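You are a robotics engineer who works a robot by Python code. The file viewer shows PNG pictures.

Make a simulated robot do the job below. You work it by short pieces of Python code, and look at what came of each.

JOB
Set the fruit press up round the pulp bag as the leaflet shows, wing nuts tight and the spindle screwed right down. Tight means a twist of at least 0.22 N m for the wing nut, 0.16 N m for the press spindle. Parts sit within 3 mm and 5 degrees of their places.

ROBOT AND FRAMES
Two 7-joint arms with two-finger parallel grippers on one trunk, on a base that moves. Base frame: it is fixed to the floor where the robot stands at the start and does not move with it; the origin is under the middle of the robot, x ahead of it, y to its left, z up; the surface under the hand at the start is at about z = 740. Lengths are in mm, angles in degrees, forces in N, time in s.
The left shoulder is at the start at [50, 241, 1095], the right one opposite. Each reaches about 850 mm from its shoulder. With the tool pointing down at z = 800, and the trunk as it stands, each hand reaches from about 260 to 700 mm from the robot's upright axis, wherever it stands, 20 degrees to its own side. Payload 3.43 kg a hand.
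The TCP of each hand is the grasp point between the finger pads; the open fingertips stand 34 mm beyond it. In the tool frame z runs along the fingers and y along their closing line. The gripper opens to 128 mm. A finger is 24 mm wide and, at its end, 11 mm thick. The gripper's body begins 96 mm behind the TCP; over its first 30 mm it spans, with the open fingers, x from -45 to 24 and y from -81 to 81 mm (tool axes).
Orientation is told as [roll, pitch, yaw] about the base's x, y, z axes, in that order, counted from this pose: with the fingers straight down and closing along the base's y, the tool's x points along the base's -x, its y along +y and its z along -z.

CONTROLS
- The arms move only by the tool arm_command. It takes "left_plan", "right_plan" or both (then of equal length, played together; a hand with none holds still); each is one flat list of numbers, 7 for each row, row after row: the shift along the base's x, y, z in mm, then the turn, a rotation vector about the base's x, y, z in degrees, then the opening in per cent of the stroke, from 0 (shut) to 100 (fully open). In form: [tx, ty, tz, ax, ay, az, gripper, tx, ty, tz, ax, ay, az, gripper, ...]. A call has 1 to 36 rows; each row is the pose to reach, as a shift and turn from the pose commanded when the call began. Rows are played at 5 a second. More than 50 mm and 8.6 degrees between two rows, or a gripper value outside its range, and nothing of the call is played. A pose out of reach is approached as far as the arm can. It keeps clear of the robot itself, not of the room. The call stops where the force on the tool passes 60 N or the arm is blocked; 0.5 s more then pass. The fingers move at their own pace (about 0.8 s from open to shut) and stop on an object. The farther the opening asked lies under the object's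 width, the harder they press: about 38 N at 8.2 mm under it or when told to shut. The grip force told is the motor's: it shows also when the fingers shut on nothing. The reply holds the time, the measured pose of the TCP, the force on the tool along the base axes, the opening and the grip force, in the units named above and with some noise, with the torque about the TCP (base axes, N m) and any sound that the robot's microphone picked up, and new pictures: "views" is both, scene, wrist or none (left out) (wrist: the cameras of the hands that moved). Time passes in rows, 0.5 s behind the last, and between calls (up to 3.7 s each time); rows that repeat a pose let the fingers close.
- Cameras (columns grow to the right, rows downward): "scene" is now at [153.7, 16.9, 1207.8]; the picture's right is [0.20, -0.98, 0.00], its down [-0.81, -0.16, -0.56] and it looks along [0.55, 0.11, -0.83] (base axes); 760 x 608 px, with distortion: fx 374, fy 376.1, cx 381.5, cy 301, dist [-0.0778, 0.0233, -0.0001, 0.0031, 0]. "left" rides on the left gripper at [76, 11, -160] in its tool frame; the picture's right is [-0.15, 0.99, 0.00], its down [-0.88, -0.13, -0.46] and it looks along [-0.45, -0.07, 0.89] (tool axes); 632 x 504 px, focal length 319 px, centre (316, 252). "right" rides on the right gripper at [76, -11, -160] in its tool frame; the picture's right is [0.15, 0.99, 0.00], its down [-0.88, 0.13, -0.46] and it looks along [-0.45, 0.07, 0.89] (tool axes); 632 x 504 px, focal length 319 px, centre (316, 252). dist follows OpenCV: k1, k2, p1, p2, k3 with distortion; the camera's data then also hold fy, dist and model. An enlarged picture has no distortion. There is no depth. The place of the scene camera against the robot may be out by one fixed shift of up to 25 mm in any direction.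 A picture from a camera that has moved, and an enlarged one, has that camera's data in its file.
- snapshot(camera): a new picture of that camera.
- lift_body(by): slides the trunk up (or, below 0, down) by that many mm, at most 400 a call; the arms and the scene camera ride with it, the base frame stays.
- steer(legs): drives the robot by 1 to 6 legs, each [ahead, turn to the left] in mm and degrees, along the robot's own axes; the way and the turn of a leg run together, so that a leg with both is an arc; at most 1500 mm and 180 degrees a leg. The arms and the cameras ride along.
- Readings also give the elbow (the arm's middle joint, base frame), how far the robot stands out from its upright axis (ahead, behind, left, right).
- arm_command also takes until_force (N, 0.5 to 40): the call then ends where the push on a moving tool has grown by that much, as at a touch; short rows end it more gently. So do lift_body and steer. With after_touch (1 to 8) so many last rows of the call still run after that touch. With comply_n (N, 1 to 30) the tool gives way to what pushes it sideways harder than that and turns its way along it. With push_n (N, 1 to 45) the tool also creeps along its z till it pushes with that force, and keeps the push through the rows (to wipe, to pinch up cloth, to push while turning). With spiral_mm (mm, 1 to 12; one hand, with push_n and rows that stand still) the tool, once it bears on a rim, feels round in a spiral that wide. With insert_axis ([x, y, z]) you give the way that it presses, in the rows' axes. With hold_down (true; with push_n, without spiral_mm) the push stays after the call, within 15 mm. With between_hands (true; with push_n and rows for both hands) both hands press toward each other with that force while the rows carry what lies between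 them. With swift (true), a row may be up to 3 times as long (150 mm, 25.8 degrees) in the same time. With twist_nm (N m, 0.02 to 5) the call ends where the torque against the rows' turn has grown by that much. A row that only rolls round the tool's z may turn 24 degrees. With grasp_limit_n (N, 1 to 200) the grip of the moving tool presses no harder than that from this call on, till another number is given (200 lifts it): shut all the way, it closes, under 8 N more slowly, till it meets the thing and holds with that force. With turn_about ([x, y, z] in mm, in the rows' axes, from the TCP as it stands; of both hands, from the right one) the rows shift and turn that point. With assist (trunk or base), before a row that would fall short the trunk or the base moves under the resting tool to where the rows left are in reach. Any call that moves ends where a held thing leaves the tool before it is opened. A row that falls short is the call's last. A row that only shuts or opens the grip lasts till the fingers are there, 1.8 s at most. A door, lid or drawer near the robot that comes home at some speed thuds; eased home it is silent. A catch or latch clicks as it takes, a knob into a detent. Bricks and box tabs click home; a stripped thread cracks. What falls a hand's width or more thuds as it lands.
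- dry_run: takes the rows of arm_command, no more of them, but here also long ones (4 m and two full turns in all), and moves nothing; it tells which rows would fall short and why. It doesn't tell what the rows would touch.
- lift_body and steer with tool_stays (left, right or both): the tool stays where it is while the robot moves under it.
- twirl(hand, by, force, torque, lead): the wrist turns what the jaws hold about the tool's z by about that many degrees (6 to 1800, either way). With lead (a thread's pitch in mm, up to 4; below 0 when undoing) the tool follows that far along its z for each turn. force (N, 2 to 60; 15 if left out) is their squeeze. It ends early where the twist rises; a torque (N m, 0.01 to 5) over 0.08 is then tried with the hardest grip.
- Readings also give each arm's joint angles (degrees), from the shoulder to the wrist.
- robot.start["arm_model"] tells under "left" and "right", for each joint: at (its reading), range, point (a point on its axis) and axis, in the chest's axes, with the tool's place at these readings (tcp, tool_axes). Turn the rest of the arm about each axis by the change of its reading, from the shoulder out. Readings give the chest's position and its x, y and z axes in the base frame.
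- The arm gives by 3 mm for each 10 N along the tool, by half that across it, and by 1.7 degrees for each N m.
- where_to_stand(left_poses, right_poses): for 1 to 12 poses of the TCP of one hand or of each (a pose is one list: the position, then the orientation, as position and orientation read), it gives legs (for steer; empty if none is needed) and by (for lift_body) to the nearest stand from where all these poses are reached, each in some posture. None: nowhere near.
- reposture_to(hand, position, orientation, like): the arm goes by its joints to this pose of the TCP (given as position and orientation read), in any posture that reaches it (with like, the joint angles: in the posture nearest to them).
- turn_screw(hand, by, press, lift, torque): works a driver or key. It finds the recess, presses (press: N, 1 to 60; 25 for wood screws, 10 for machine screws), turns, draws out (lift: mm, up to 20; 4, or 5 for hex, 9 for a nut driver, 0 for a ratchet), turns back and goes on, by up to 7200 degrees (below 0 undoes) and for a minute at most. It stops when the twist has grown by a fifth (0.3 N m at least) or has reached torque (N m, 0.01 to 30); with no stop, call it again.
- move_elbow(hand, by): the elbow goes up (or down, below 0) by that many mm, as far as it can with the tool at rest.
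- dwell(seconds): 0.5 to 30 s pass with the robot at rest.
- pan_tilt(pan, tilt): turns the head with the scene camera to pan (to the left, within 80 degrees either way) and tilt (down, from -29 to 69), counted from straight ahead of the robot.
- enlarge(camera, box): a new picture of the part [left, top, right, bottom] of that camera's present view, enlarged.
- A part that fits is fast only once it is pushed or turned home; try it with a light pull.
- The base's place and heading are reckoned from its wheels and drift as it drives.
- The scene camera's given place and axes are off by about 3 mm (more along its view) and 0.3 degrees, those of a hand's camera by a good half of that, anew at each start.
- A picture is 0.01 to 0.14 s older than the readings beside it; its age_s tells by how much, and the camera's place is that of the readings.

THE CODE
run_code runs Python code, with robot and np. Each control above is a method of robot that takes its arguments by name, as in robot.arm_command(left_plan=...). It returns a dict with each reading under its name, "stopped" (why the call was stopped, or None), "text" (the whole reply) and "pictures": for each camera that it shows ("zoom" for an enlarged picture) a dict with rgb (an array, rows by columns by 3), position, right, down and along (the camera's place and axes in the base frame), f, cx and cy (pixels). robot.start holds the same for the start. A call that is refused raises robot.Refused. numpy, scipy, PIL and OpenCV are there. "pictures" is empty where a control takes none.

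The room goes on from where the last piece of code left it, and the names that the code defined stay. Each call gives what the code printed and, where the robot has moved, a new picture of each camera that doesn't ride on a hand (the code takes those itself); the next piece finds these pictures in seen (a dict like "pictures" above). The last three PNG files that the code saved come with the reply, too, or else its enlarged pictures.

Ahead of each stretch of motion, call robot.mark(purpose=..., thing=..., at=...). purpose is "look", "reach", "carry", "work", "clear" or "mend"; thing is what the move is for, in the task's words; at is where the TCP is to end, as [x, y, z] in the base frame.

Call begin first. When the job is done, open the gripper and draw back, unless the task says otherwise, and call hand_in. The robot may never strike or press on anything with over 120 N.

Request:
begin()

```text
The code runs in /workdir/runs/start0.
t: 0.0
left_position: [359.9, 99.4, 1192.1]
left_orientation: [0.0, 0.0, 0.0]
left_contact_force: [-0.3, 0.1, 0.6]
left_wrist_torque: [-0.02, 0.03, 0.01]
left_gripper_width: 128.1
left_grasp_force: 0.1
left_joint angles: [137.1, 24.4, -90.0, 85.2, -46.8, 111.0, -110.8]
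left_elbow: [248.0, 355.3, 1307.8]
right_position: [262.6, -155.1, 1131.3]
right_orientation: [0.0, 0.0, 0.0]
right_contact_force: [0.0, 0.5, -0.2]
right_wrist_torque: [0.0, 0.0, 0.0]
right_gripper_width: 127.6
right_grasp_force: 0.0
right_joint angles: [-13.0, 142.3, 60.8, 116.1, -29.2, 91.6, -117.2]
right_elbow: [119.3, -415.7, 1342.2]
trunk travel left (down, up): [-266.0, 135.0]
robot x, y, heading: [1.7, 0.1, -0.3]
stands out: [404.0, 280.0, 411.0, 486.0]
chest position: [0.8, -0.2, 1095.7]
chest axes: [[1.0, 0.0, 0.0], [0.0, 1.0, 0.0], [0.0, 0.0, 1.0]]
head pan, tilt: [11.4, 55.7]
at 0 s; pictures: scene
```

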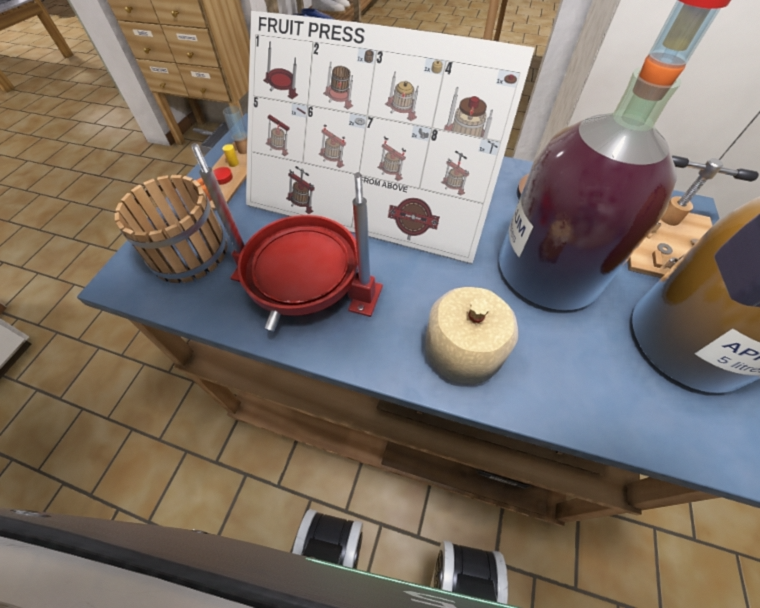

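```python
print(robot.start.keys())
from PIL import Image
import cv2, os
def save(p,name):
    Image.fromarray(np.asarray(p['rgb']).astype(np.uint8)).save(name)
r=robot.enlarge(camera='scene',box=[240,5,540,265])
print(r['text'])
z=r['pictures']['zoom']; print({k:v for k,v in z.items() if k!='rgb'}, z['rgb'].shape)
save(z,'leaf.png')
print({k:v for k,v in robot.start['pictures']['scene'].items() if k!='rgb'})
print(robot.start['arm_model'])
```

```text
dict_keys(['stopped', 'text', 't', 'left_position', 'left_orientation', 'left_contact_force', 'left_wrist_torque', 'left_gripper_width', 'left_grasp_force', 'left_joint angles', 'left_elbow', 'right_position', 'right_orientation', 'right_contact_force', 'right_wrist_torque', 'right_gripper_width', 'right_grasp_force', 'right_joint angles', 'right_elbow', 'trunk travel left (down, up)', 'robot x, y, heading', 'stands out', 'chest position', 'chest axes', 'head pan, tilt', 'pictures', 'arm_model'])
2.21 times; it has an f, cx and cy of its own
{'position': array([ 153.7,   16.9, 1207.8]), 'right': array([ 0.1983, -0.9802,  0.    ]), 'down': array([-0.8099, -0.1638, -0.5632]), 'along': array([ 0.552 ,  0.1116, -0.8264]), 'f': 826.7, 'cx': 363.2, 'cy': 685.9, 'age_s': 0.116} (607, 760, 3)
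{'position': array([ 153.7,   16.9, 1207.8]), 'right': array([ 0.1983, -0.9802,  0.    ]), 'down': array([-0.8099, -0.1638, -0.5632]), 'along': array([ 0.552 ,  0.1116, -0.8264]), 'f': 374.0, 'cx': 381.5, 'cy': 301.0, 'fy': 376.1, 'dist': array([-0.0778,  0.0233, -0.0001,  0.0031,  0.    ]), 'model': 'radial', 'age_s': 0.116}
{'left': {'at': [137.08, 24.39, -89.96, 85.17, -46.81, 110.96, -110.81], 'range': [[-66.0, 170.0], [-23.0, 147.0], [-147.0, 147.0], [2.0, 144.0], [-164.0, 164.0], [-115.0, 115.0], [-172.0, 172.0]], 'point': [[50.0, 176.7, 0.0], [50.0, 241.1, 0.0], [107.7, 279.6, 62.0], [247.9, 351.0, 212.8], [291.6, 276.9, 260.0], [359.3, 98.9, 333.0], [359.3, 98.9, 278.0]], 'axis': [[0.0, -1.0, 0.0], [-0.7323, 0.0, 0.681], [-0.6202, -0.413, -0.6669], [0.7325, -0.0006, -0.6808], [-0.3319, 0.8728, -0.3579], [0.9347, 0.3555, 0.0], [-0.0001, 0.0002, 1.0]], 'slides': [False, False, False, False, False, False, False], 'tcp': [359.4, 98.9, 97.0], 'tool_axes': [[-1.0, -0.0002, -0.0001], [-0.0002, 1.0, -0.0002], [0.0001, -0.0002, -1.0]]}, 'right': {'at': [-13.04, 142.35, 60.77, 116.13, -29.18, 91.57, -117.18], 'range': [[-66.0, 170.0], [-23.0, 147.0], [-147.0, 147.0], [2.0, 144.0], [-164.0, 164.0], [-115.0, 115.0], [-172.0, 172.0]], 'point': [[50.0, -176.8, 0.0], [50.0, -241.2, 0.0], [66.6, -298.0, 71.7], [117.3, -416.7, 247.3], [169.6, -336.2, 267.4], [262.7, -154.8, 273.0], [262.7, -154.8, 218.0]], 'axis': [[0.0, -1.0, 0.0], [-0.9742, 0.0, 0.2257], [0.1787, -0.6108, 0.7713], [-0.7828, 0.3866, 0.4875], [0.4564, 0.8893, 0.0276], [-0.8897, 0.4566, 0.0003], [-0.0002, 0.0003, -1.0]], 'slides': [False, False, False, False, False, False, False], 'tcp': [262.6, -154.7, 37.0], 'tool_axes': [[-1.0, -0.0002, 0.0002], [-0.0002, 1.0, 0.0003], [-0.0002, 0.0003, -1.0]]}}
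at 0 s; pictures: leaf.png
```

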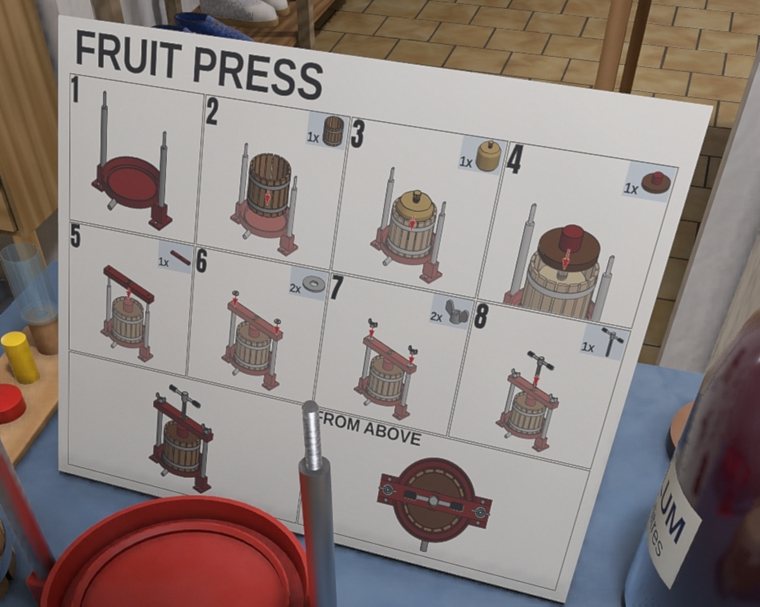

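```python
def zoom(box,name,cam='scene'):
    r=robot.enlarge(camera=cam,box=box); z=r['pictures']['zoom']; save(z,name); return z
zoom([245,35,385,175],'l1.png');zoom([375,50,525,200],'l2.png');zoom([270,150,450,250],'l3.png')
```

```text
at 0 s; pictures: l1.png, l2.png, l3.png
```

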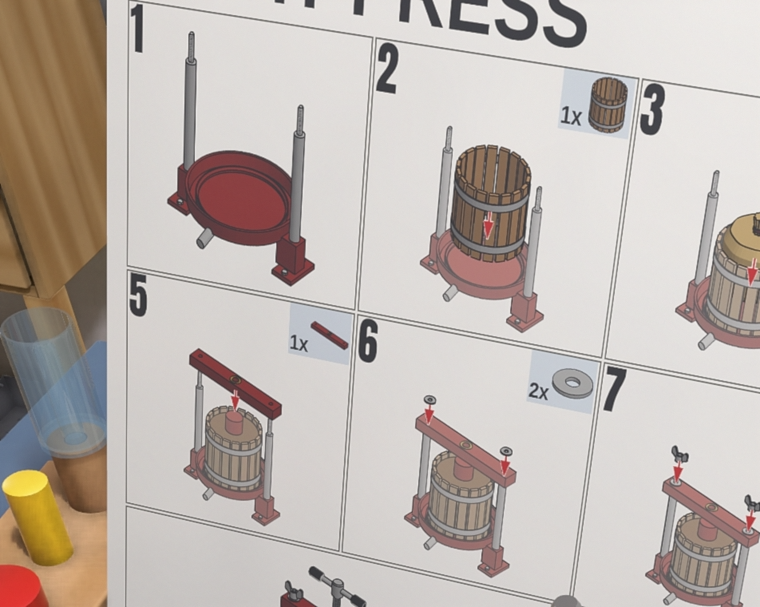

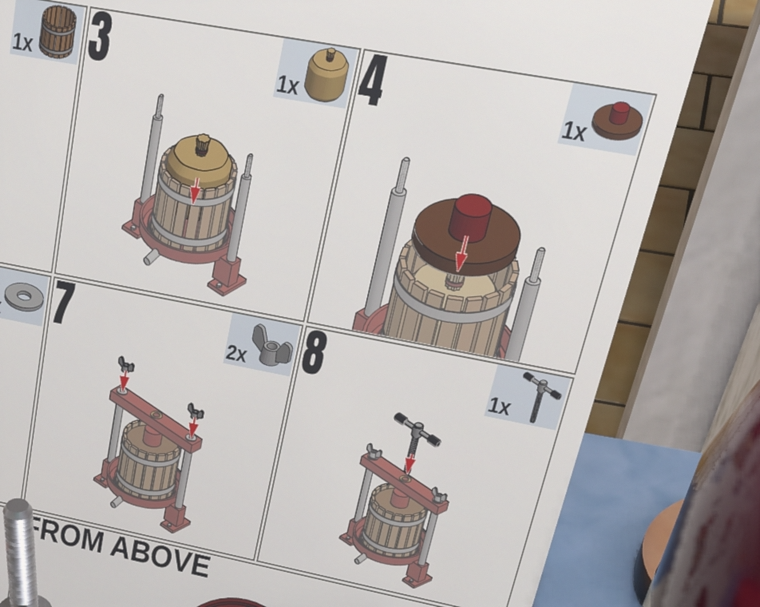

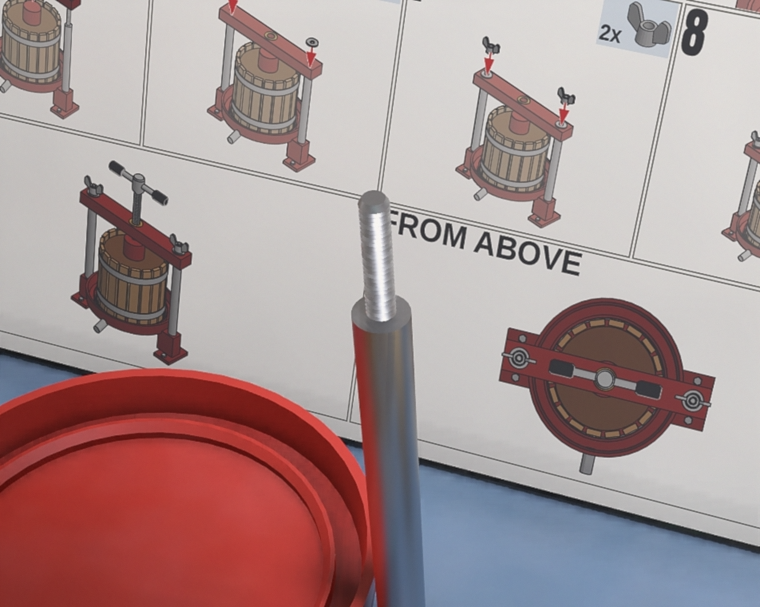

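```python
S0=robot.start['pictures']['scene']
zoom([560,120,760,320],'a.png')
L0=robot.snapshot(camera='left')['pictures']['left']; save(L0,'b.png')
R0=robot.snapshot(camera='right')['pictures']['right']; save(R0,'c.png')
print({k:v for k,v in L0.items() if k!='rgb'})
print({k:v for k,v in R0.items() if k!='rgb'})
```

```text
{'position': array([ 283.1,  110.7, 1353.4]), 'right': array([ 0.1467,  0.9892, -0.    ]), 'down': array([ 0.8804, -0.1305,  0.4558]), 'along': array([ 0.4509, -0.067 , -0.8901]), 'f': 319.2, 'cx': 316.0, 'cy': 252.0, 'age_s': 0.085}
{'position': array([ 187.2, -165.1, 1292.5]), 'right': array([-0.1468,  0.9892,  0.    ]), 'down': array([0.8798, 0.1306, 0.4571]), 'along': array([ 0.4521,  0.0672, -0.8894]), 'f': 319.2, 'cx': 316.0, 'cy': 252.0, 'age_s': 0.096}
at 0 s; pictures: a.png, b.png, c.png
```

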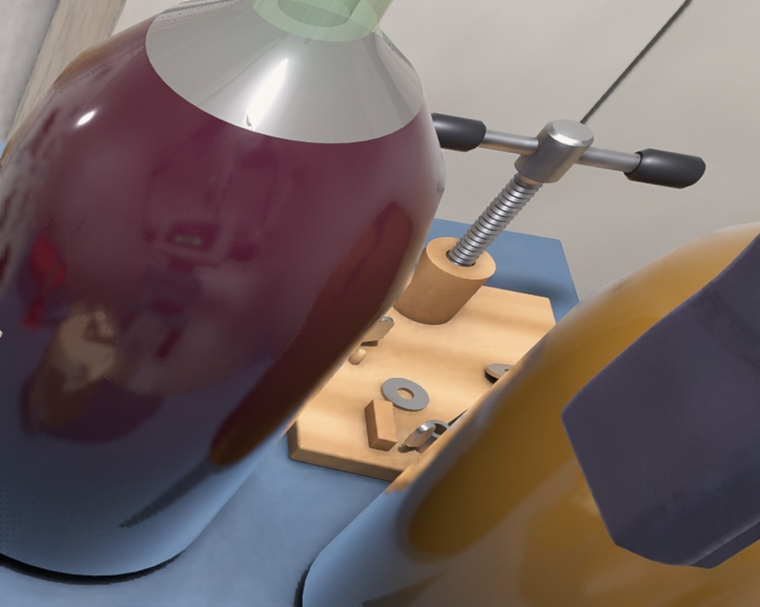

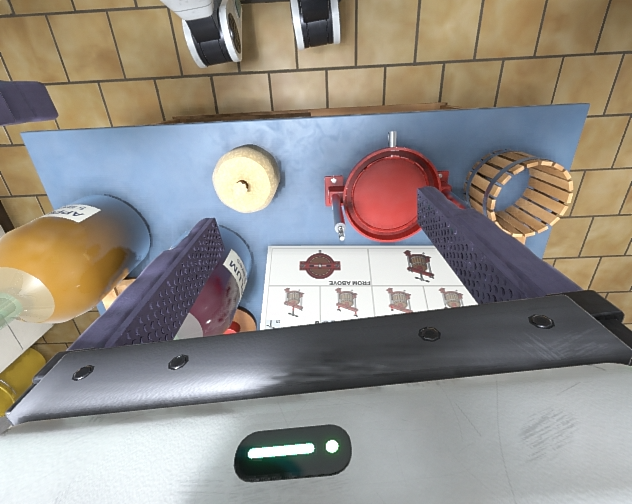

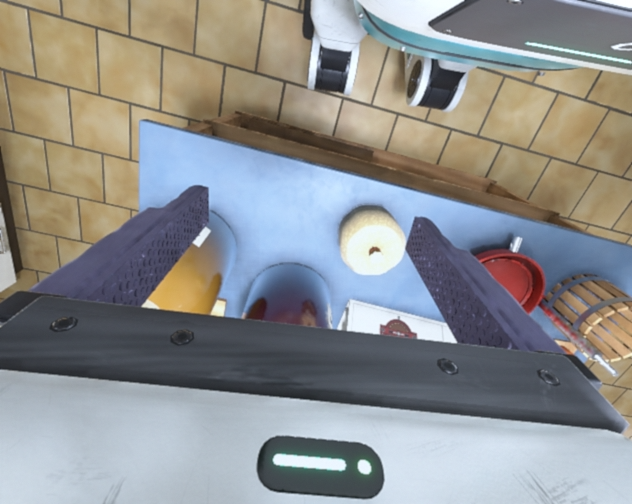

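```python
def ray(p,u,v):
    fx=p['f']; fy=p.get('fy',fx)
    if 'dist' in p and p['dist'] is not None:
        K=np.array([[fx,0,p['cx']],[0,fy,p['cy']],[0,0,1.]])
        x,y=cv2.undistortPointsIter(np.array([[[u,v]]],float),K,np.array(p['dist'],float),None,None,(3,100,1e-9))[0,0]
    else:
        x,y=(u-p['cx'])/fx,(v-p['cy'])/fy
    d=x*np.array(p['right'])+y*np.array(p['down'])+np.array(p['along'])
    return np.array(p['position'],float),d/np.linalg.norm(d)
def onz(p,u,v,z):
    o,d=ray(p,u,v); return o+d*(z-o[2])/d[2]
def proj(p,X):
    X=np.atleast_2d(np.array(X,float))-p['position']
    c=np.stack([X@p['right'],X@p['down'],X@p['along']],1)
    fx=p['f']; fy=p.get('fy',fx)
    K=np.array([[fx,0,p['cx']],[0,fy,p['cy']],[0,0,1.]])
    d=np.array(p['dist'],float) if p.get('dist') is not None else np.zeros(5)
    return cv2.projectPoints(c,np.zeros(3),np.zeros(3),K,d)[0][:,0]
def tri(*obs):
    A=np.zeros((3,3));b=np.zeros(3);rs=[]
    for p,u,v in obs:
        o,d=ray(p,u,v);M=np.eye(3)-np.outer(d,d);A+=M;b+=M@o;rs.append((o,M))
    X=np.linalg.solve(A,b)
    return X,[float(np.linalg.norm(M@(X-o))) for o,M in rs]
np.set_printoptions(precision=1,suppress=True)
print('table corner FL',tri((S0,80,297),(L0,590,103)))
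print('table corner FR',tri((R0,140,120),(L0,21,133)))
print('rod R top',tri((S0,358,176),(L0,343,237)))
print('bag knot',tri((S0,478,308),(L0,241,187),(R0,375,256)))
print('spout',tri((S0,270,329),(L0,392,132),(R0,518,237)))
za=zoom([100,130,400,345],'a.png')
zb=zoom([310,110,590,270],'b.png','left')
zc=zoom([0,160,280,380],'c.png','left')
```

```text
table corner FL (array([383.6, 589.3, 718.6]), [7.565877590567728, 7.56587759056777])
table corner FR (array([ 276.2, -447.2,  720. ]), [0.920711834528763, 0.9207118345287096])
rod R top (array([470.7, 113.9, 955.3]), [7.377467991320224, 7.37746799132022])
bag knot (array([407.6, -38.2, 844. ]), [7.838698259366146, 7.339565634188179, 1.0526486474308079])
spout (array([369.3, 224.2, 771.4]), [8.737879062503922, 5.821796080997082, 3.065844539273899])
at 0 s; pictures: a.png, b.png, c.png
```

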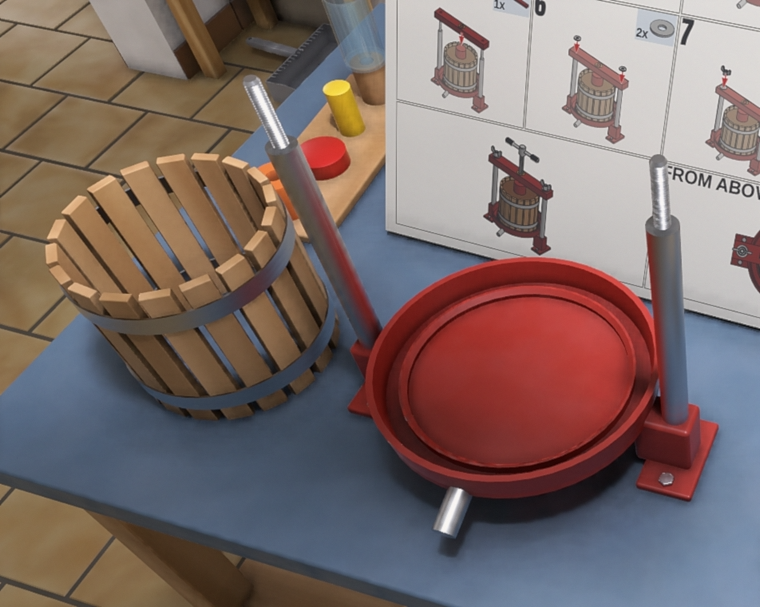

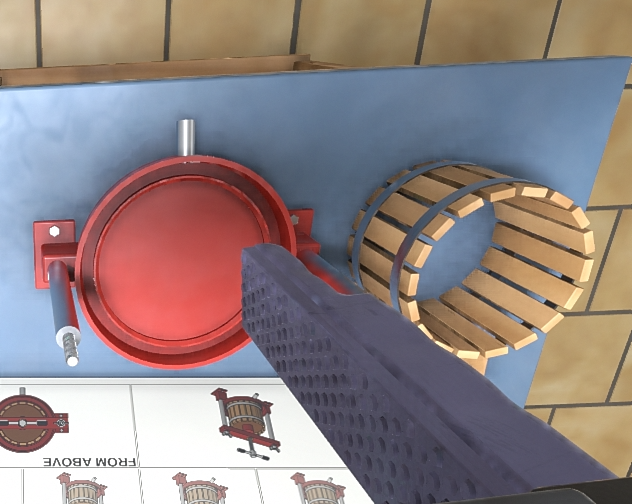

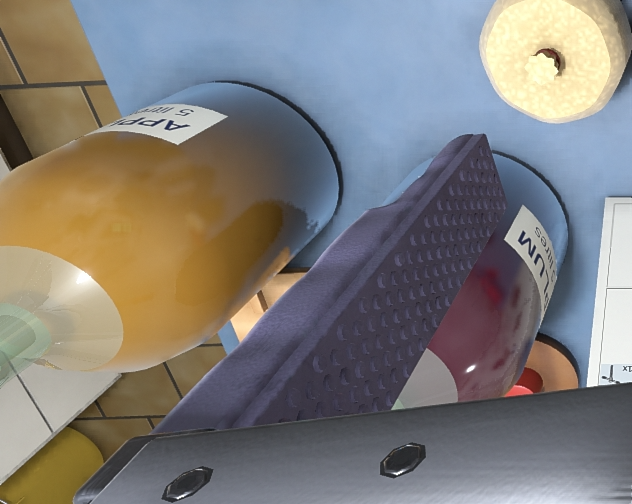

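```python
zd=zoom([320,180,600,400],'a.png','right')
ze=zoom([190,120,390,280],'b.png','left')
zf=zoom([330,220,550,396],'c.png')
```

```text
at 0 s; pictures: a.png, b.png, c.png
```

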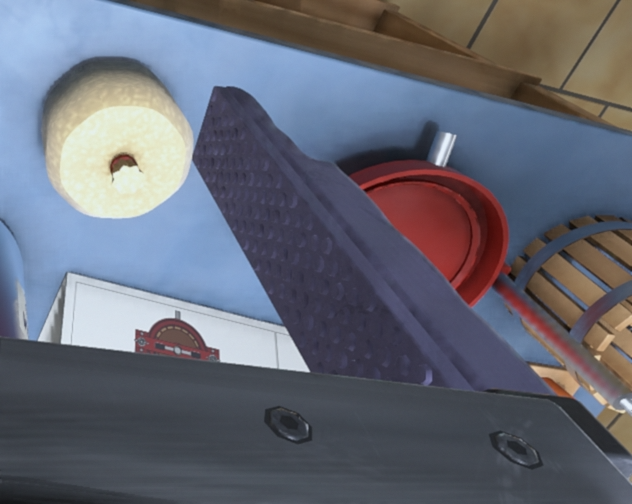

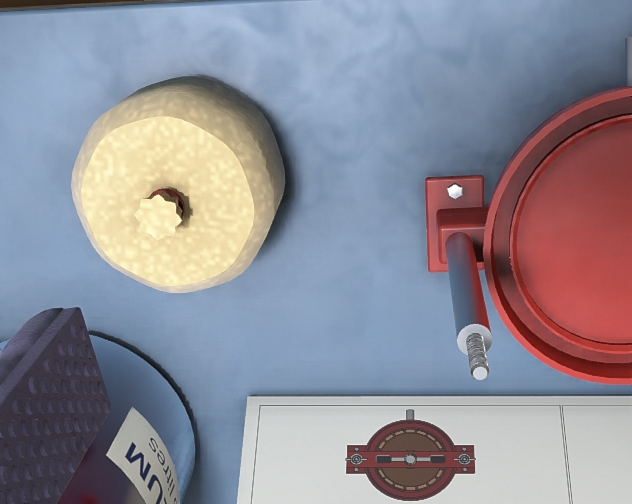

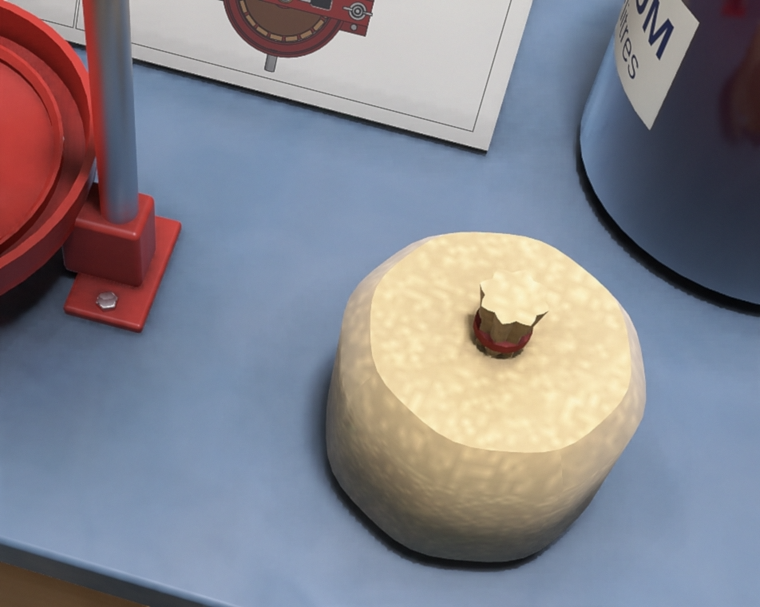

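```python
from scipy.optimize import least_squares
feats={
'frame':[(ze,259,405),(zf,474,131),(zd,75,281)],
'corner':[(ze,248,396),(zf,486,151),(zd,68,272)],
'knot':[(ze,158,216),(zf,513,296),(zd,127,178)],
'bolt':[(ze,455,191),(zf,107,299)],
'rodR':[(ze,480,373),(za,658,161)],
'spout':[(zb,186,121),(za,447,531),(zd,447,134)],
'FL':[(S0,80,297),(L0,590,103)],
'FR':[(R0,140,120),(L0,21,133)],
'pl1':[(ze,427,178),(zf,141,328)],
'pl2':[(ze,429,271),(zf,181,222)],
'spoutdraw':[(ze,410,410),(zf,270,71),(zd,178,311)],
}
def isscene(p): return abs(p['position'][2]-1207.8)<0.5
def sh(p,s):
    q=dict(p); q['position']=np.array(p['position'])+s; return q
def res(s):
    out=[]
    for k,obs in feats.items():
        o=[(sh(p,s) if isscene(p) else p,u,v) for p,u,v in obs]
        X,e=tri(*o)
        for p,u,v in o:
            oo,d=ray(p,u,v); out+=list((np.eye(3)-np.outer(d,d))@(X-oo))
    return np.array(out)
f=least_squares(res,np.zeros(3)); SH=f.x; print(SH)
for k,obs in feats.items():
    X,e=tri(*[(sh(p,SH) if isscene(p) else p,u,v) for p,u,v in obs]); print(k,X,np.array(e))
```

```text
[-5.2 14.5  3.1]
frame [571.2 -28.1 745.3] [2.1 0.7 1.5]
corner [566.2 -35.4 738.9] [1.9 0.4 1.6]
knot [409.6 -34.2 843.4] [1.4 0.3 1.1]
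bolt [444.2 122.2 743.7] [0.3 0.3]
rodR [464.8 119.9 963.9] [1. 1.]
spout [369.7 231.7 767.6] [1.1 1.  2. ]
FL [377.  584.7 732.4] [0.8 0.8]
FR [ 276.2 -447.2  720. ] [0.9 0.9]
pl1 [435.4 105.8 738.5] [0.3 0.3]
pl2 [493.6  99.4 741.3] [0.1 0.1]
spoutdraw [587.2  73.4 749.9] [1.5 0.2 1.7]
at 0 s; pictures: none, as the robot has not moved
```

```python
def fix(p): return sh(p,SH)
s=fix(S0)
for n,(u,v),z in [('table far right',(714,198),738),('table far',(520,160),738),('board FL',(630,268),750),('board far R',(711,216),750),('plum base front',(555,311),738),('plum base left',(499,262),738),('apple left',(631,315),738),('apple front',(710,393),738),('leaf BL',(246,205),738),('leaf BR',(471,264),738),('washer',(665,249),750),('plate edge',(517,188),750)]:
    print(n,onz(s,u,v,z))
robot.mark(purpose='look',thing='parts of the press',at=[262.6,-155.1,1131.3])
r=robot.pan_tilt(pan=-32,tilt=35); S1=fix(r['pictures']['scene']); print(r['text'])
```

```text
table far right [ 838.  -504.2  738. ]
table far [ 872.3 -119.2  738. ]
board FL [ 600.2 -290.6  750. ]
board far R [ 764.4 -468.4  750. ]
plum base front [ 498.7 -166.9  738. ]
plum base left [579.2 -80.1 738. ]
apple left [ 514.7 -283.9  738. ]
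apple front [ 404.8 -372.8  738. ]
leaf BL [627.6 390.2 738. ]
leaf BR [565.4 -34.5 738. ]
washer [ 657.4 -359.9  750. ]
plate edge [ 762. -108.  750.]
t: 1.5
left_position: [359.9, 99.3, 1192.1]
left_orientation: [0.0, 0.0, 0.0]
left_contact_force: [0.4, -0.3, -0.8]
left_wrist_torque: [-0.02, 0.02, -0.02]
left_gripper_width: 128.1
left_grasp_force: 0.0
left_joint angles: [137.1, 24.4, -90.0, 85.2, -46.8, 111.0, -110.8]
left_elbow: [248.0, 355.3, 1307.8]
right_position: [262.5, -155.1, 1131.3]
right_orientation: [0.0, 0.0, 0.0]
right_contact_force: [0.1, 0.8, -0.7]
right_wrist_torque: [0.02, 0.0, 0.0]
right_gripper_width: 127.6
right_grasp_force: 0.1
right_joint angles: [-13.0, 142.4, 60.8, 116.1, -29.2, 91.6, -117.2]
right_elbow: [119.3, -415.7, 1342.2]
trunk travel left (down, up): [-266.0, 135.0]
robot x, y, heading: [1.7, 0.1, -0.3]
stands out: [404.0, 280.0, 411.0, 486.0]
chest position: [0.8, -0.2, 1095.7]
chest axes: [[1.0, 0.0, 0.0], [0.0, 1.0, 0.0], [0.0, 0.0, 1.0]]
head pan, tilt: [-31.9, 34.9]
at 2 s; pictures: scene
```

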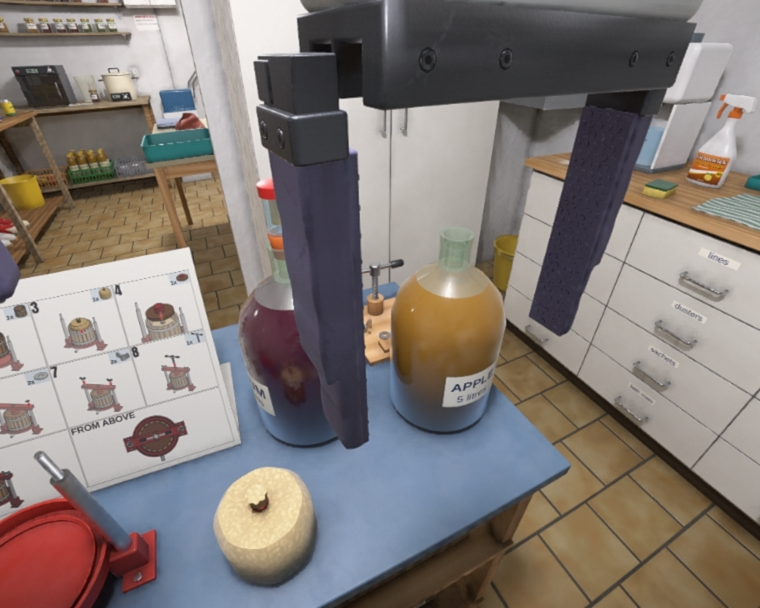

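```python
print({k:v for k,v in S1.items() if k!='rgb'})
for n,(u,v),z in [('cab near',(758,540),0),('cab mid',(650,450),0),('cab far',(507,328),0),('table FR',(570,465),738),('table BR',(393,282),738),('door frame',(250,310),0),('bucket',(503,287),0),('table2 leg',(180,250),0),('wall left',(70,205),0)]:
    print(n,onz(S1,u,v,z))
def onvert(p,u,v,xy):
    o,d=ray(p,u,v); t=((np.array(xy)-o[:2])@d[:2])/(d[:2]@d[:2]); return o+t*d
def fitcirc(P):
    P=np.array(P)[:,:2]; A=np.c_[2*P,np.ones(len(P))]; x=np.linalg.lstsq(A,(P**2).sum(1),rcond=None)[0]; r=np.sqrt(x[2]+x[0]**2+x[1]**2); return x[:2],r,np.linalg.norm(P-x[:2],axis=1)-r
print('plum',fitcirc([onz(s,u,v,738) for u,v in [(499,258),(501,273),(511,291),(528,304),(555,311),(580,307)]]+[onz(S1,u,v,738) for u,v in [(262,425),(275,439),(300,446),(322,443)]]))
print('apple',fitcirc([onz(s,u,v,738) for u,v in [(631,315),(634,338),(650,364),(680,386),(715,394),(745,389)]]+[onz(S1,u,v,738) for u,v in [(391,400),(410,423),(440,433),(470,426),(487,408)]]))
print('apple top',onvert(S1,458,232,(490,-368)))
print('plum top',onvert(S1,270,183,(580,-165)),onvert(s,702,0,(580,-165)))
print('plum neck',onvert(s,655,80,(580,-165)), onvert(s,630,125,(580,-165)))
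print('spindle top',tri((s,714,165),(S1,376,267)))
print('leaf TR',tri((s,535,46),(S1,191,247)))
z1=zoom([330,230,490,390],'a.png')
```

```text
{'position': array([ 157. ,  -42.9, 1246.5]), 'right': array([-0.5, -0.8,  0. ]), 'down': array([-0.5,  0.3, -0.8]), 'along': array([ 0.7, -0.4, -0.6]), 'f': 374.0, 'cx': 381.5, 'cy': 301.0, 'fy': 376.1, 'dist': array([-0.1,  0. , -0. ,  0. ,  0. ]), 'model': 'radial', 'age_s': 0.099}
cab near [  -58.8 -1295.7     0. ]
cab mid [  295.3 -1330.2     0. ]
cab far [ 1107.6 -1419.      0. ]
table FR [ 267.3 -440.9  738. ]
table BR [ 830.6 -497.1  738. ]
door frame [1991.2 -302.9    0. ]
bucket [ 1401.4 -1702.3     0. ]
table2 leg [3027.7  -56.3    0. ]
wall left [4746.1  791.4    0. ]
plum (array([ 577.5, -157.9]), np.float64(79.6810936975495), array([-0.9, -2.6, -0.3,  0.9, -0.4,  0. ,  2.5,  0.6, -0.4,  0.4]))
apple (array([ 487.5, -366.8]), np.float64(87.17605866771873), array([ 0.1, -0.7,  0.2, -0.6, -3.4,  1.1, -0.5,  0.8,  1.9,  0. ,  1.1]))
apple top [ 489.4 -368.7 1039.4]
plum top [ 582.1 -157.3 1115.6] [ 581.1 -162.6 1105. ]
plum neck [ 581.4 -161.9 1038.8] [ 581.3 -162.1  990.3]
spindle top (array([ 736.9, -387.9,  862.9]), [3.172942591664385, 3.1729425916640803])
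leaf TR (array([ 719.6,  -59.8, 1005.5]), [2.89504454488455, 2.8950445448848425])
at 2 s; pictures: a.png
```

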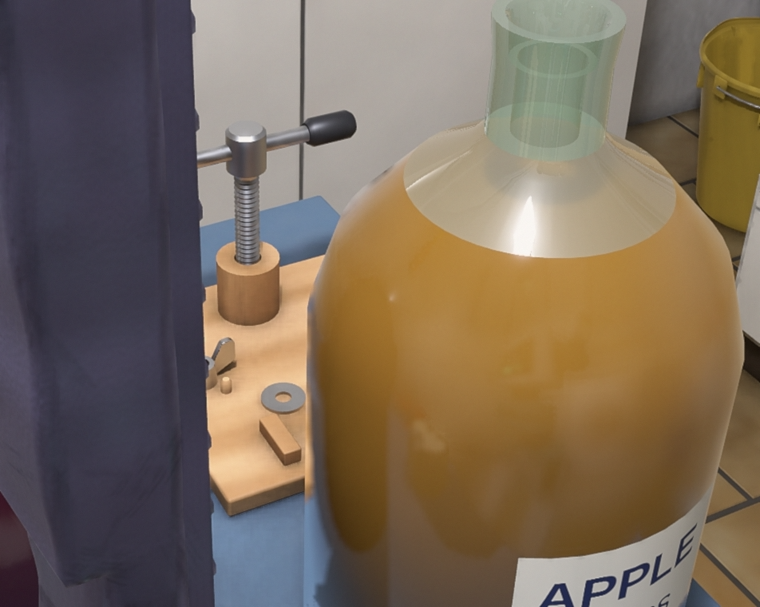

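```python
from scipy.spatial.transform import Rotation as Rot
AM=robot.start['arm_model']
def fk(hand,q,chest=np.array([0.8,-0.2,1095.7]),cax=np.eye(3)):
    m=AM[hand]; R=np.eye(3); t=np.zeros(3); pts=[]
    for i in range(7):
        p=np.array(m['point'][i]); a=np.array(m['axis'][i]); a=a/np.linalg.norm(a)
        pts.append(R@p+t)
        Ri=Rot.from_rotvec(a*np.radians(q[i]-m['at'][i])).as_matrix()
        t=t+R@(p-Ri@p); R=R@Ri
    tcp=R@np.array(m['tcp'])+t; ax=R@np.array(m['tool_axes']).T
    C=np.array(cax).T
    return np.array([C@p+chest for p in pts]),C@tcp+chest,C@ax
print(fk('right',robot.start['right_joint angles']))
P=np.array(AM['right']['point']); print(np.linalg.norm(np.diff(P,axis=0),axis=1), np.linalg.norm(P[3]-P[1]),np.linalg.norm(P[5]-P[3]))
print('wheel',tri((s,332,515),(R0,432,108),(L0,315,48)),tri((s,472,548),(R0,330,92),(L0,215,66)))
print('shelf corner',tri((s,558,522),(R0,238,113)),'shelf left',tri((s,232,412),(R0,490,180)))
print(robot.where_to_stand(right_poses=[[657,-360,775,0,0,0],[737,-388,860,0,0,0],[740,-160,790,0,0,0],[485,323,990,0,0,45],[465,120,990,0,0,45]]))
d=robot.dry_run(right_plan=[395,-205,0,0,0,0,100, 395,-205,-350,0,0,0,100]); print(d)
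```

```text
(array([[  50.8, -177. , 1095.7],
       [  50.8, -241.4, 1095.7],
       [  67.3, -298.3, 1167.4],
       [ 117.9, -417.1, 1342.9],
       [ 170.2, -336.6, 1363.2],
       [ 263.3, -155.3, 1369.1],
       [ 263.3, -155.2, 1314.1]]), array([ 263.5, -155. , 1133.1]), array([[-1., -0.,  0.],
       [-0.,  1.,  0.],
       [-0.,  0., -1.]]))
[ 64.4  93.  217.9  98.1 204.   55. ] 310.6232927518476 300.65471890525845
wheel (array([189. , 127.6, 420.6]), [8.285841070585304, 0.3050612705853015, 8.4407146382168]) (array([ 189.4, -131.8,  413.1]), [7.481815276359168, 2.6379359560269116, 7.23110015703465])
shelf corner (array([ 303.9, -428.4,   56.1]), [2.416588960021949, 2.416588960022017]) shelf left (array([420.7, 596.1, -10.7]), [6.097844268140291, 6.097844268140275])
{'stopped': None, 'text': 'legs: [[0.0, -90.0], [75.0, 0.0], [0.0, 150.0]]\nby: 0.0', 'legs': [[0.0, -90.0], [75.0, 0.0], [0.0, 150.0]], 'by': 0.0, 'pictures': {}}
{'stopped': None, 'text': 'right hand would fall short: row 1, 2 (row 1: joint 2, 6 at its end (1 is at the shoulder); short by 139.0 mm and 0.0 degrees; no clear posture reaches the last pose from here; it does with the base 100.0 mm ahead and 0.0 to the left; it does with the tool turned by [0.0, -15.0, 0.0] degrees about the base axes; with assist the robot looks for a place from which the rows are in reach)', 'right hand would fall short': 'row 1, 2 (row 1: joint 2, 6 at its end (1 is at the shoulder); short by 139.0 mm and 0.0 degrees; no clear posture reaches the last pose from here; it does with the base 100.0 mm ahead and 0.0 to the left; it does with the tool turned by [0.0, -15.0, 0.0] degrees about the base axes; with assist the robot looks for a place from which the rows are in reach)', 'pictures': {}}
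at 2 s; pictures: scene
```

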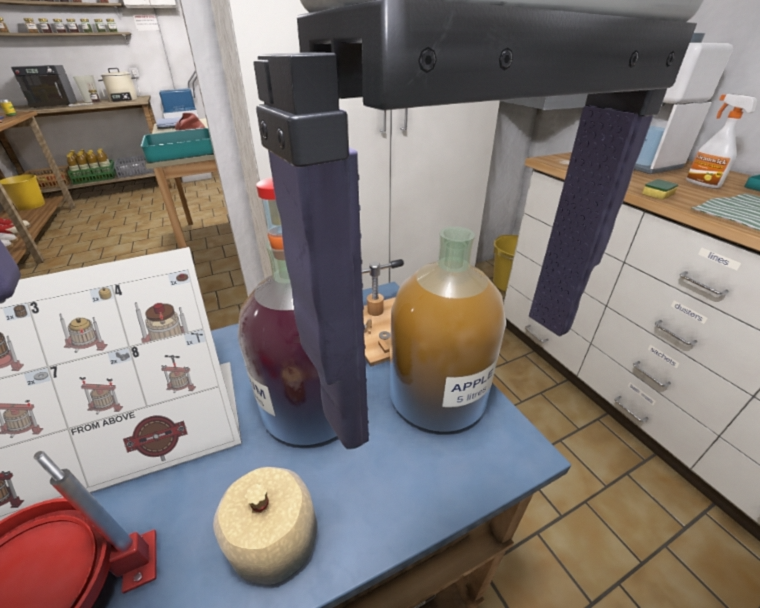

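```python
zg=zoom([270,0,632,288],'a.png','right')
zh=zoom([130,0,400,215],'b.png','left')
print(onz(L0,316,0,0),onz(R0,200,0,0),onz(R0,300,0,0))
```

```text
[ 18.7 149.7   0. ] [  -8.3 -573.8    0. ] [ -55.9 -253.5    0. ]
at 2 s; pictures: a.png, b.png
```

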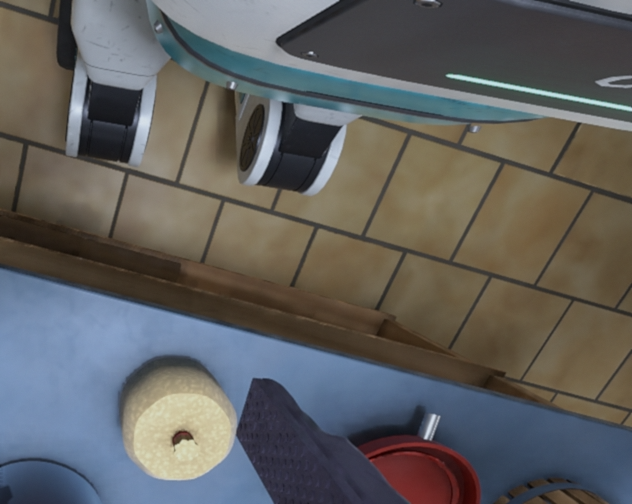

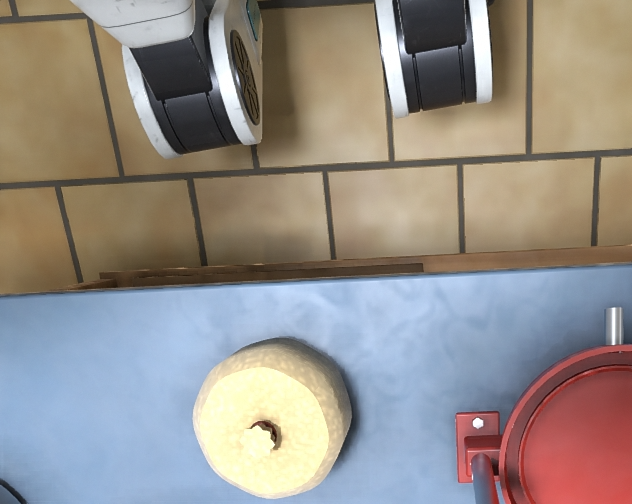

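```python
robot.mark(purpose='look',thing='basket',at=[359.9,99.4,1192.1])
r=robot.pan_tilt(pan=42,tilt=48); S2=fix(r['pictures']['scene'])
print(S2['position'], proj(S2,[[480,470,850],[475,222,770],[465,120,964],[485,323,964]]))
zl1=zoom([450,130,590,250],'a.png','left')
zl2=zoom([320,125,470,250],'b.png','left')
```

```text
[ 136.    78.3 1223.2] [[344.7 220.4]
 [459.7 330.6]
 [567.  272.5]
 [421.4 190.7]]
at 3 s; pictures: scene, a.png, b.png
```

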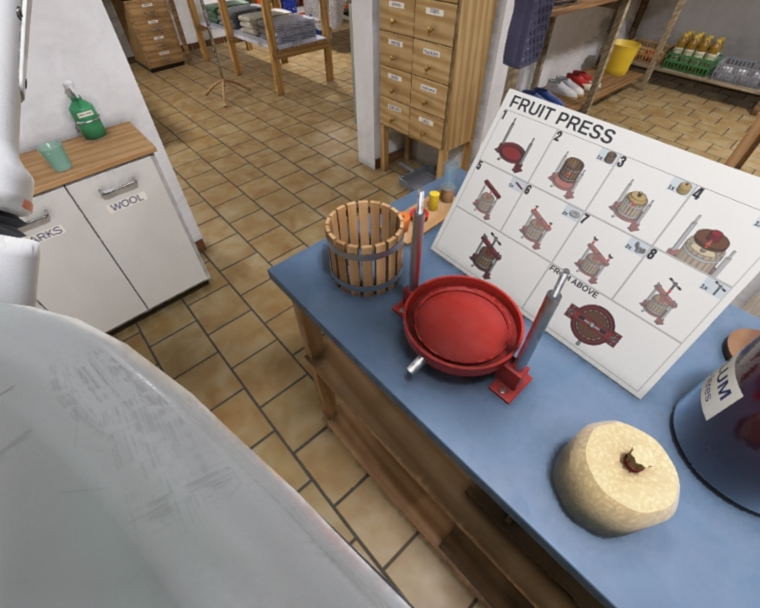

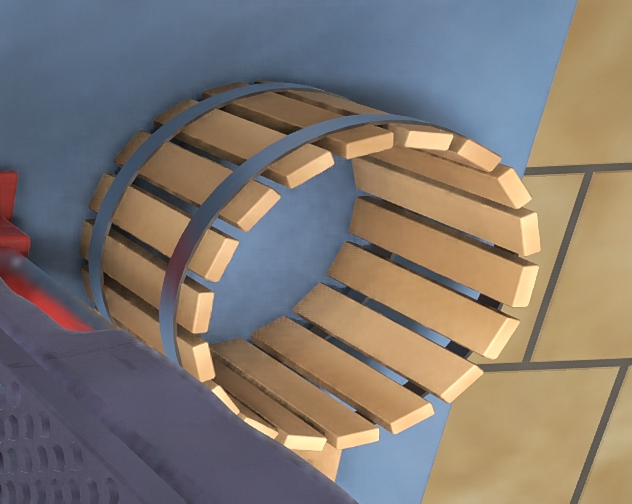

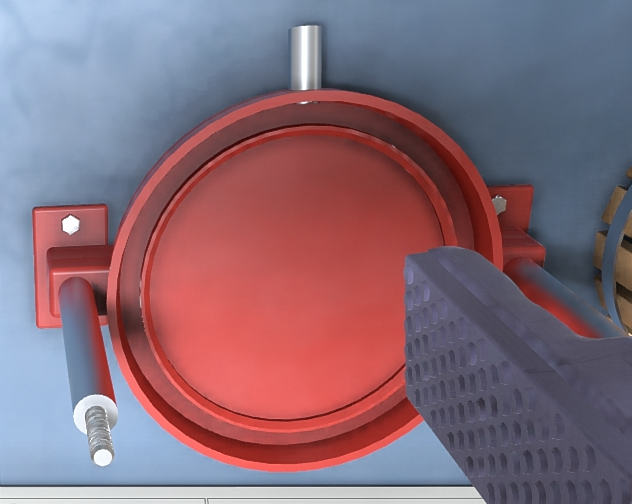

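```python
zs1=fix(zoom([305,185,445,300],'a.png'))
zs2=fix(zoom([385,255,585,410],'b.png'))
```

```text
at 3 s; pictures: a.png, b.png
```

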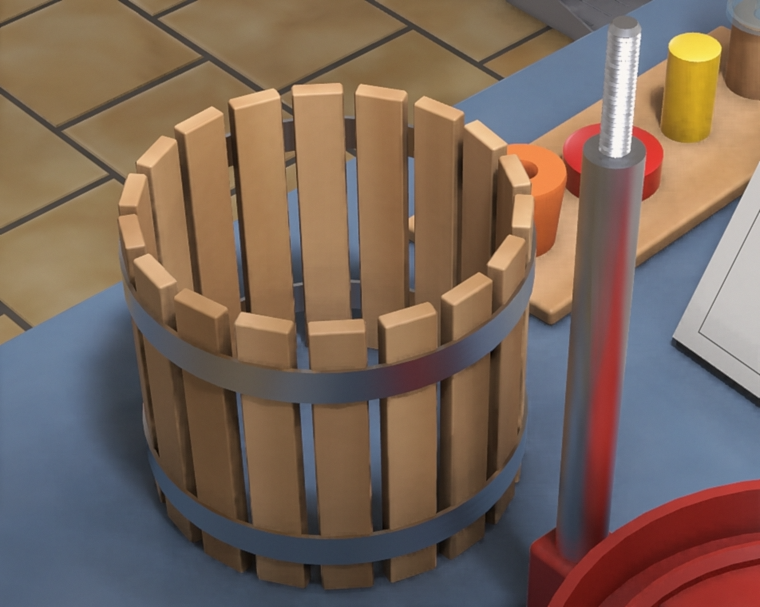

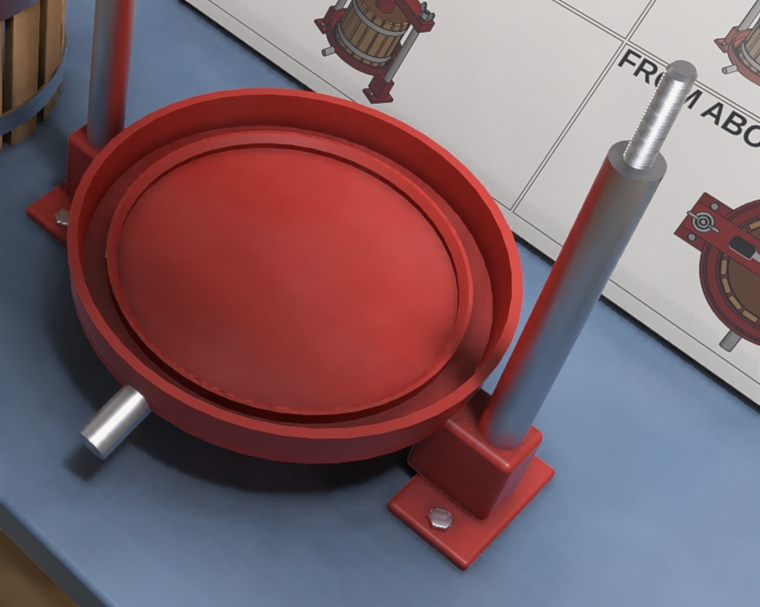

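```python
def fitring(obs,x0):
    def res(x):
        out=[]
        for p,pts in obs:
            for u,v in pts:
                X=onz(p,u,v,x[2]); out.append(np.hypot(*(X[:2]-x[:2]))-x[3])
        return np.array(out)
    f=least_squares(res,x0); return f.x,np.std(f.fun)
stl=[(310,168),(368,145),(427,139),(479,154),(515,187),(530,233),(525,285),(502,337),(463,384),(412,418),(356,438),(301,442),(258,427),(225,398),(204,361),(204,312),(223,259),(259,209)]
sts=[(132,194),(155,153),(198,120),(254,98),(317,90),(381,93),(439,108),(485,136),(514,173),(522,214),(507,255),(466,290),(408,315),(337,327),(265,324),(201,304),(155,273),(132,234)]
B,e=fitring([(zl1,stl),(zs1,sts)],[480,450,850,65]);print('basket',B,e)
for u,v in stl:
    X=onz(zl1,u,v,B[2]); print(X,round(np.degrees(np.arctan2(X[1]-B[1],X[0]-B[0])),1),end='; ')
print()
print('stave corners',[onz(zl1,u,v,B[2]) for u,v in [(523,263),(538,266),(528,306),(513,305)]])
print('bottom outer',fitcirc([onz(zs1,u,v,737) for u,v in [(180,530),(225,566),(283,585),(347,589),(412,578),(464,551)]]))
rim_l=[(305,88),(109,300),(300,472),(500,255),(165,148),(440,130),(160,412),(400,438)]
rim_s=[(265,88),(68,240),(320,436),(523,290),(140,116),(440,152),(470,390),(150,373)]
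print('rim',fitring([(zl2,rim_l),(zs2,rim_s)],[475,222,780,90]))
ring_l=[(310,126),(141,295),(300,432),(454,245),(190,172),(410,164),(185,386),(390,396)]
ring_s=[(265,131),(107,250),(320,416),(473,290),(160,157),(410,185),(430,376),(170,358)]
print('ring outer',fitring([(zl2,ring_l),(zs2,ring_s)],[475,222,770,70]))
print('ring inner',fitring([(zl2,[(310,136),(150,295),(300,421),(443,245),(196,180),(402,170),(192,378),(384,388)]),(zs2,[(265,143),(118,250),(320,408),(459,290),(168,167),(402,192),(422,368),(178,350)])],[475,222,770,70]))
zaf=fix(za)
print('studR',tri((zl2,103,457),(zs2,683,70),(zaf,658,161)),'shoulderR',tri((zl2,96,413),(zs2,638,162),(zaf,662,225)))
print('studL',tri((zs1,625,23),(zaf,251,80)),'shoulderL',tri((zs1,615,152),(zaf,282,145)))
print('rodbaseR',tri((zl2,76,292),(zs2,505,432),(zaf,675,413)))
```

```text
basket [493.5 433.8 855.8  61. ] 1.5679944285278347
[440.1 404.3 855.8] -151.1; [434.6 424.1 855.8] -170.7; [435.5 445.1 855.8] 169.0; [443.9 464.9 855.8] 147.8; [458.5 480.5 855.8] 126.8; [477.3 489.7 855.8] 106.1; [498.2 492.1 855.8] 85.4; [518.8 487.7 855.8] 64.9; [537.  476.4 855.8] 44.4; [549.2 458.9 855.8] 24.3; [555.  437.9 855.8] 3.9; [553.5 416.1 855.8] -16.4; [544.2 398.  855.8] -35.2; [529.2 383.4 855.8] -54.6; [511.9 373.5 855.8] -73.0; [491.2 371.4 855.8] -92.1; [470.7 376.4 855.8] -111.7; [453.  387.6 855.8] -131.3; 
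stave corners [array([489. , 489.5, 855.8]), array([491.1, 495.4, 855.8]), array([507.1, 495.1, 855.8]), array([505.8, 489.2, 855.8])]
bottom outer (array([499.2, 442.2]), np.float64(64.87150006771847), array([-0.1,  0.2, -0.1, -0.3,  0.3, -0.1]))
rim (array([471.7, 219.5, 806.8,  86.2]), np.float64(1.8433792133924152))
ring outer (array([473.2, 219.6, 794.8,  70.5]), np.float64(1.761454478337468))
ring inner (array([473.1, 219.5, 793.3,  65.8]), np.float64(1.6305297977128572))
studR (array([464.3, 120.3, 965.2]), [1.2364345142006996, 1.2740801911701167, 1.035207495489201]) shoulderR (array([463.2, 120.1, 930.4]), [0.8255146237031286, 0.839143517669142, 0.7381176713219002])
studL (array([492.8, 329.3, 959.4]), [1.154064154123353, 1.1540641541231504]) shoulderL (array([490. , 326.7, 924.6]), [0.7018536083792826, 0.7018536083792359])
rodbaseR (array([464.4, 119.7, 785.7]), [0.15182970437515367, 0.6542985383598888, 0.6272305632456421])
at 3 s; pictures: none, as the robot has not moved
```

```python
R_DOWN=np.array([[-1,0,0],[0,1,0],[0,0,-1.]]).T
def toolR(o): return Rot.from_euler('xyz',o,degrees=True).as_matrix()@R_DOWN
def draw(p,pts,name,lines=None,col=(0,255,0)):
    im=np.ascontiguousarray(p['rgb']).astype(np.uint8).copy()
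    if pts is not None and len(pts):
        for u,v in proj(p,pts):
            if abs(u)<5000 and abs(v)<5000: cv2.circle(im,(int(round(u*16)),int(round(v*16))),32,col,-1,cv2.LINE_AA,4)
    for L in (lines or []):
        q=(proj(p,L)*16).round().astype(np.int32); cv2.polylines(im,[q],False,col,1,cv2.LINE_AA,4)
    Image.fromarray(im).save(name); return im
def circ(c,r,n=72): 
    a=np.linspace(0,2*np.pi,n+1); return np.array(c)+np.c_[r*np.cos(a),r*np.sin(a),0*a]
st=r
T=np.array(st['left_position']);Rt=toolR(st['left_orientation'])
tips=[T+Rt@np.array([x,y,34]) for x in(-12,0,12) for y in (-64,64)]
zt1=zoom([150,200,250,280],'a.png','left'); draw(zt1,tips,'a.png')
zt2=zoom([390,170,490,250],'b.png','left'); draw(zt2,tips,'b.png')
print(proj(zt1,tips),proj(zt2,tips))
print(Rt.T@(zt1['position']-T))
```

```text
[[ 481.4  318.2]
 [1668.7  158.2]
 [ 450.5  218.5]
 [1667.9   50.1]
 [ 418.   113.6]
 [1667.   -63.9]] [[-1030.6   507.2]
 [  156.7   347.2]
 [-1061.5   407.5]
 [  155.9   239.1]
 [-1094.    302.6]
 [  155.    125.1]]
[  76.8   11.4 -161.3]
at 3 s; pictures: a.png, b.png
```

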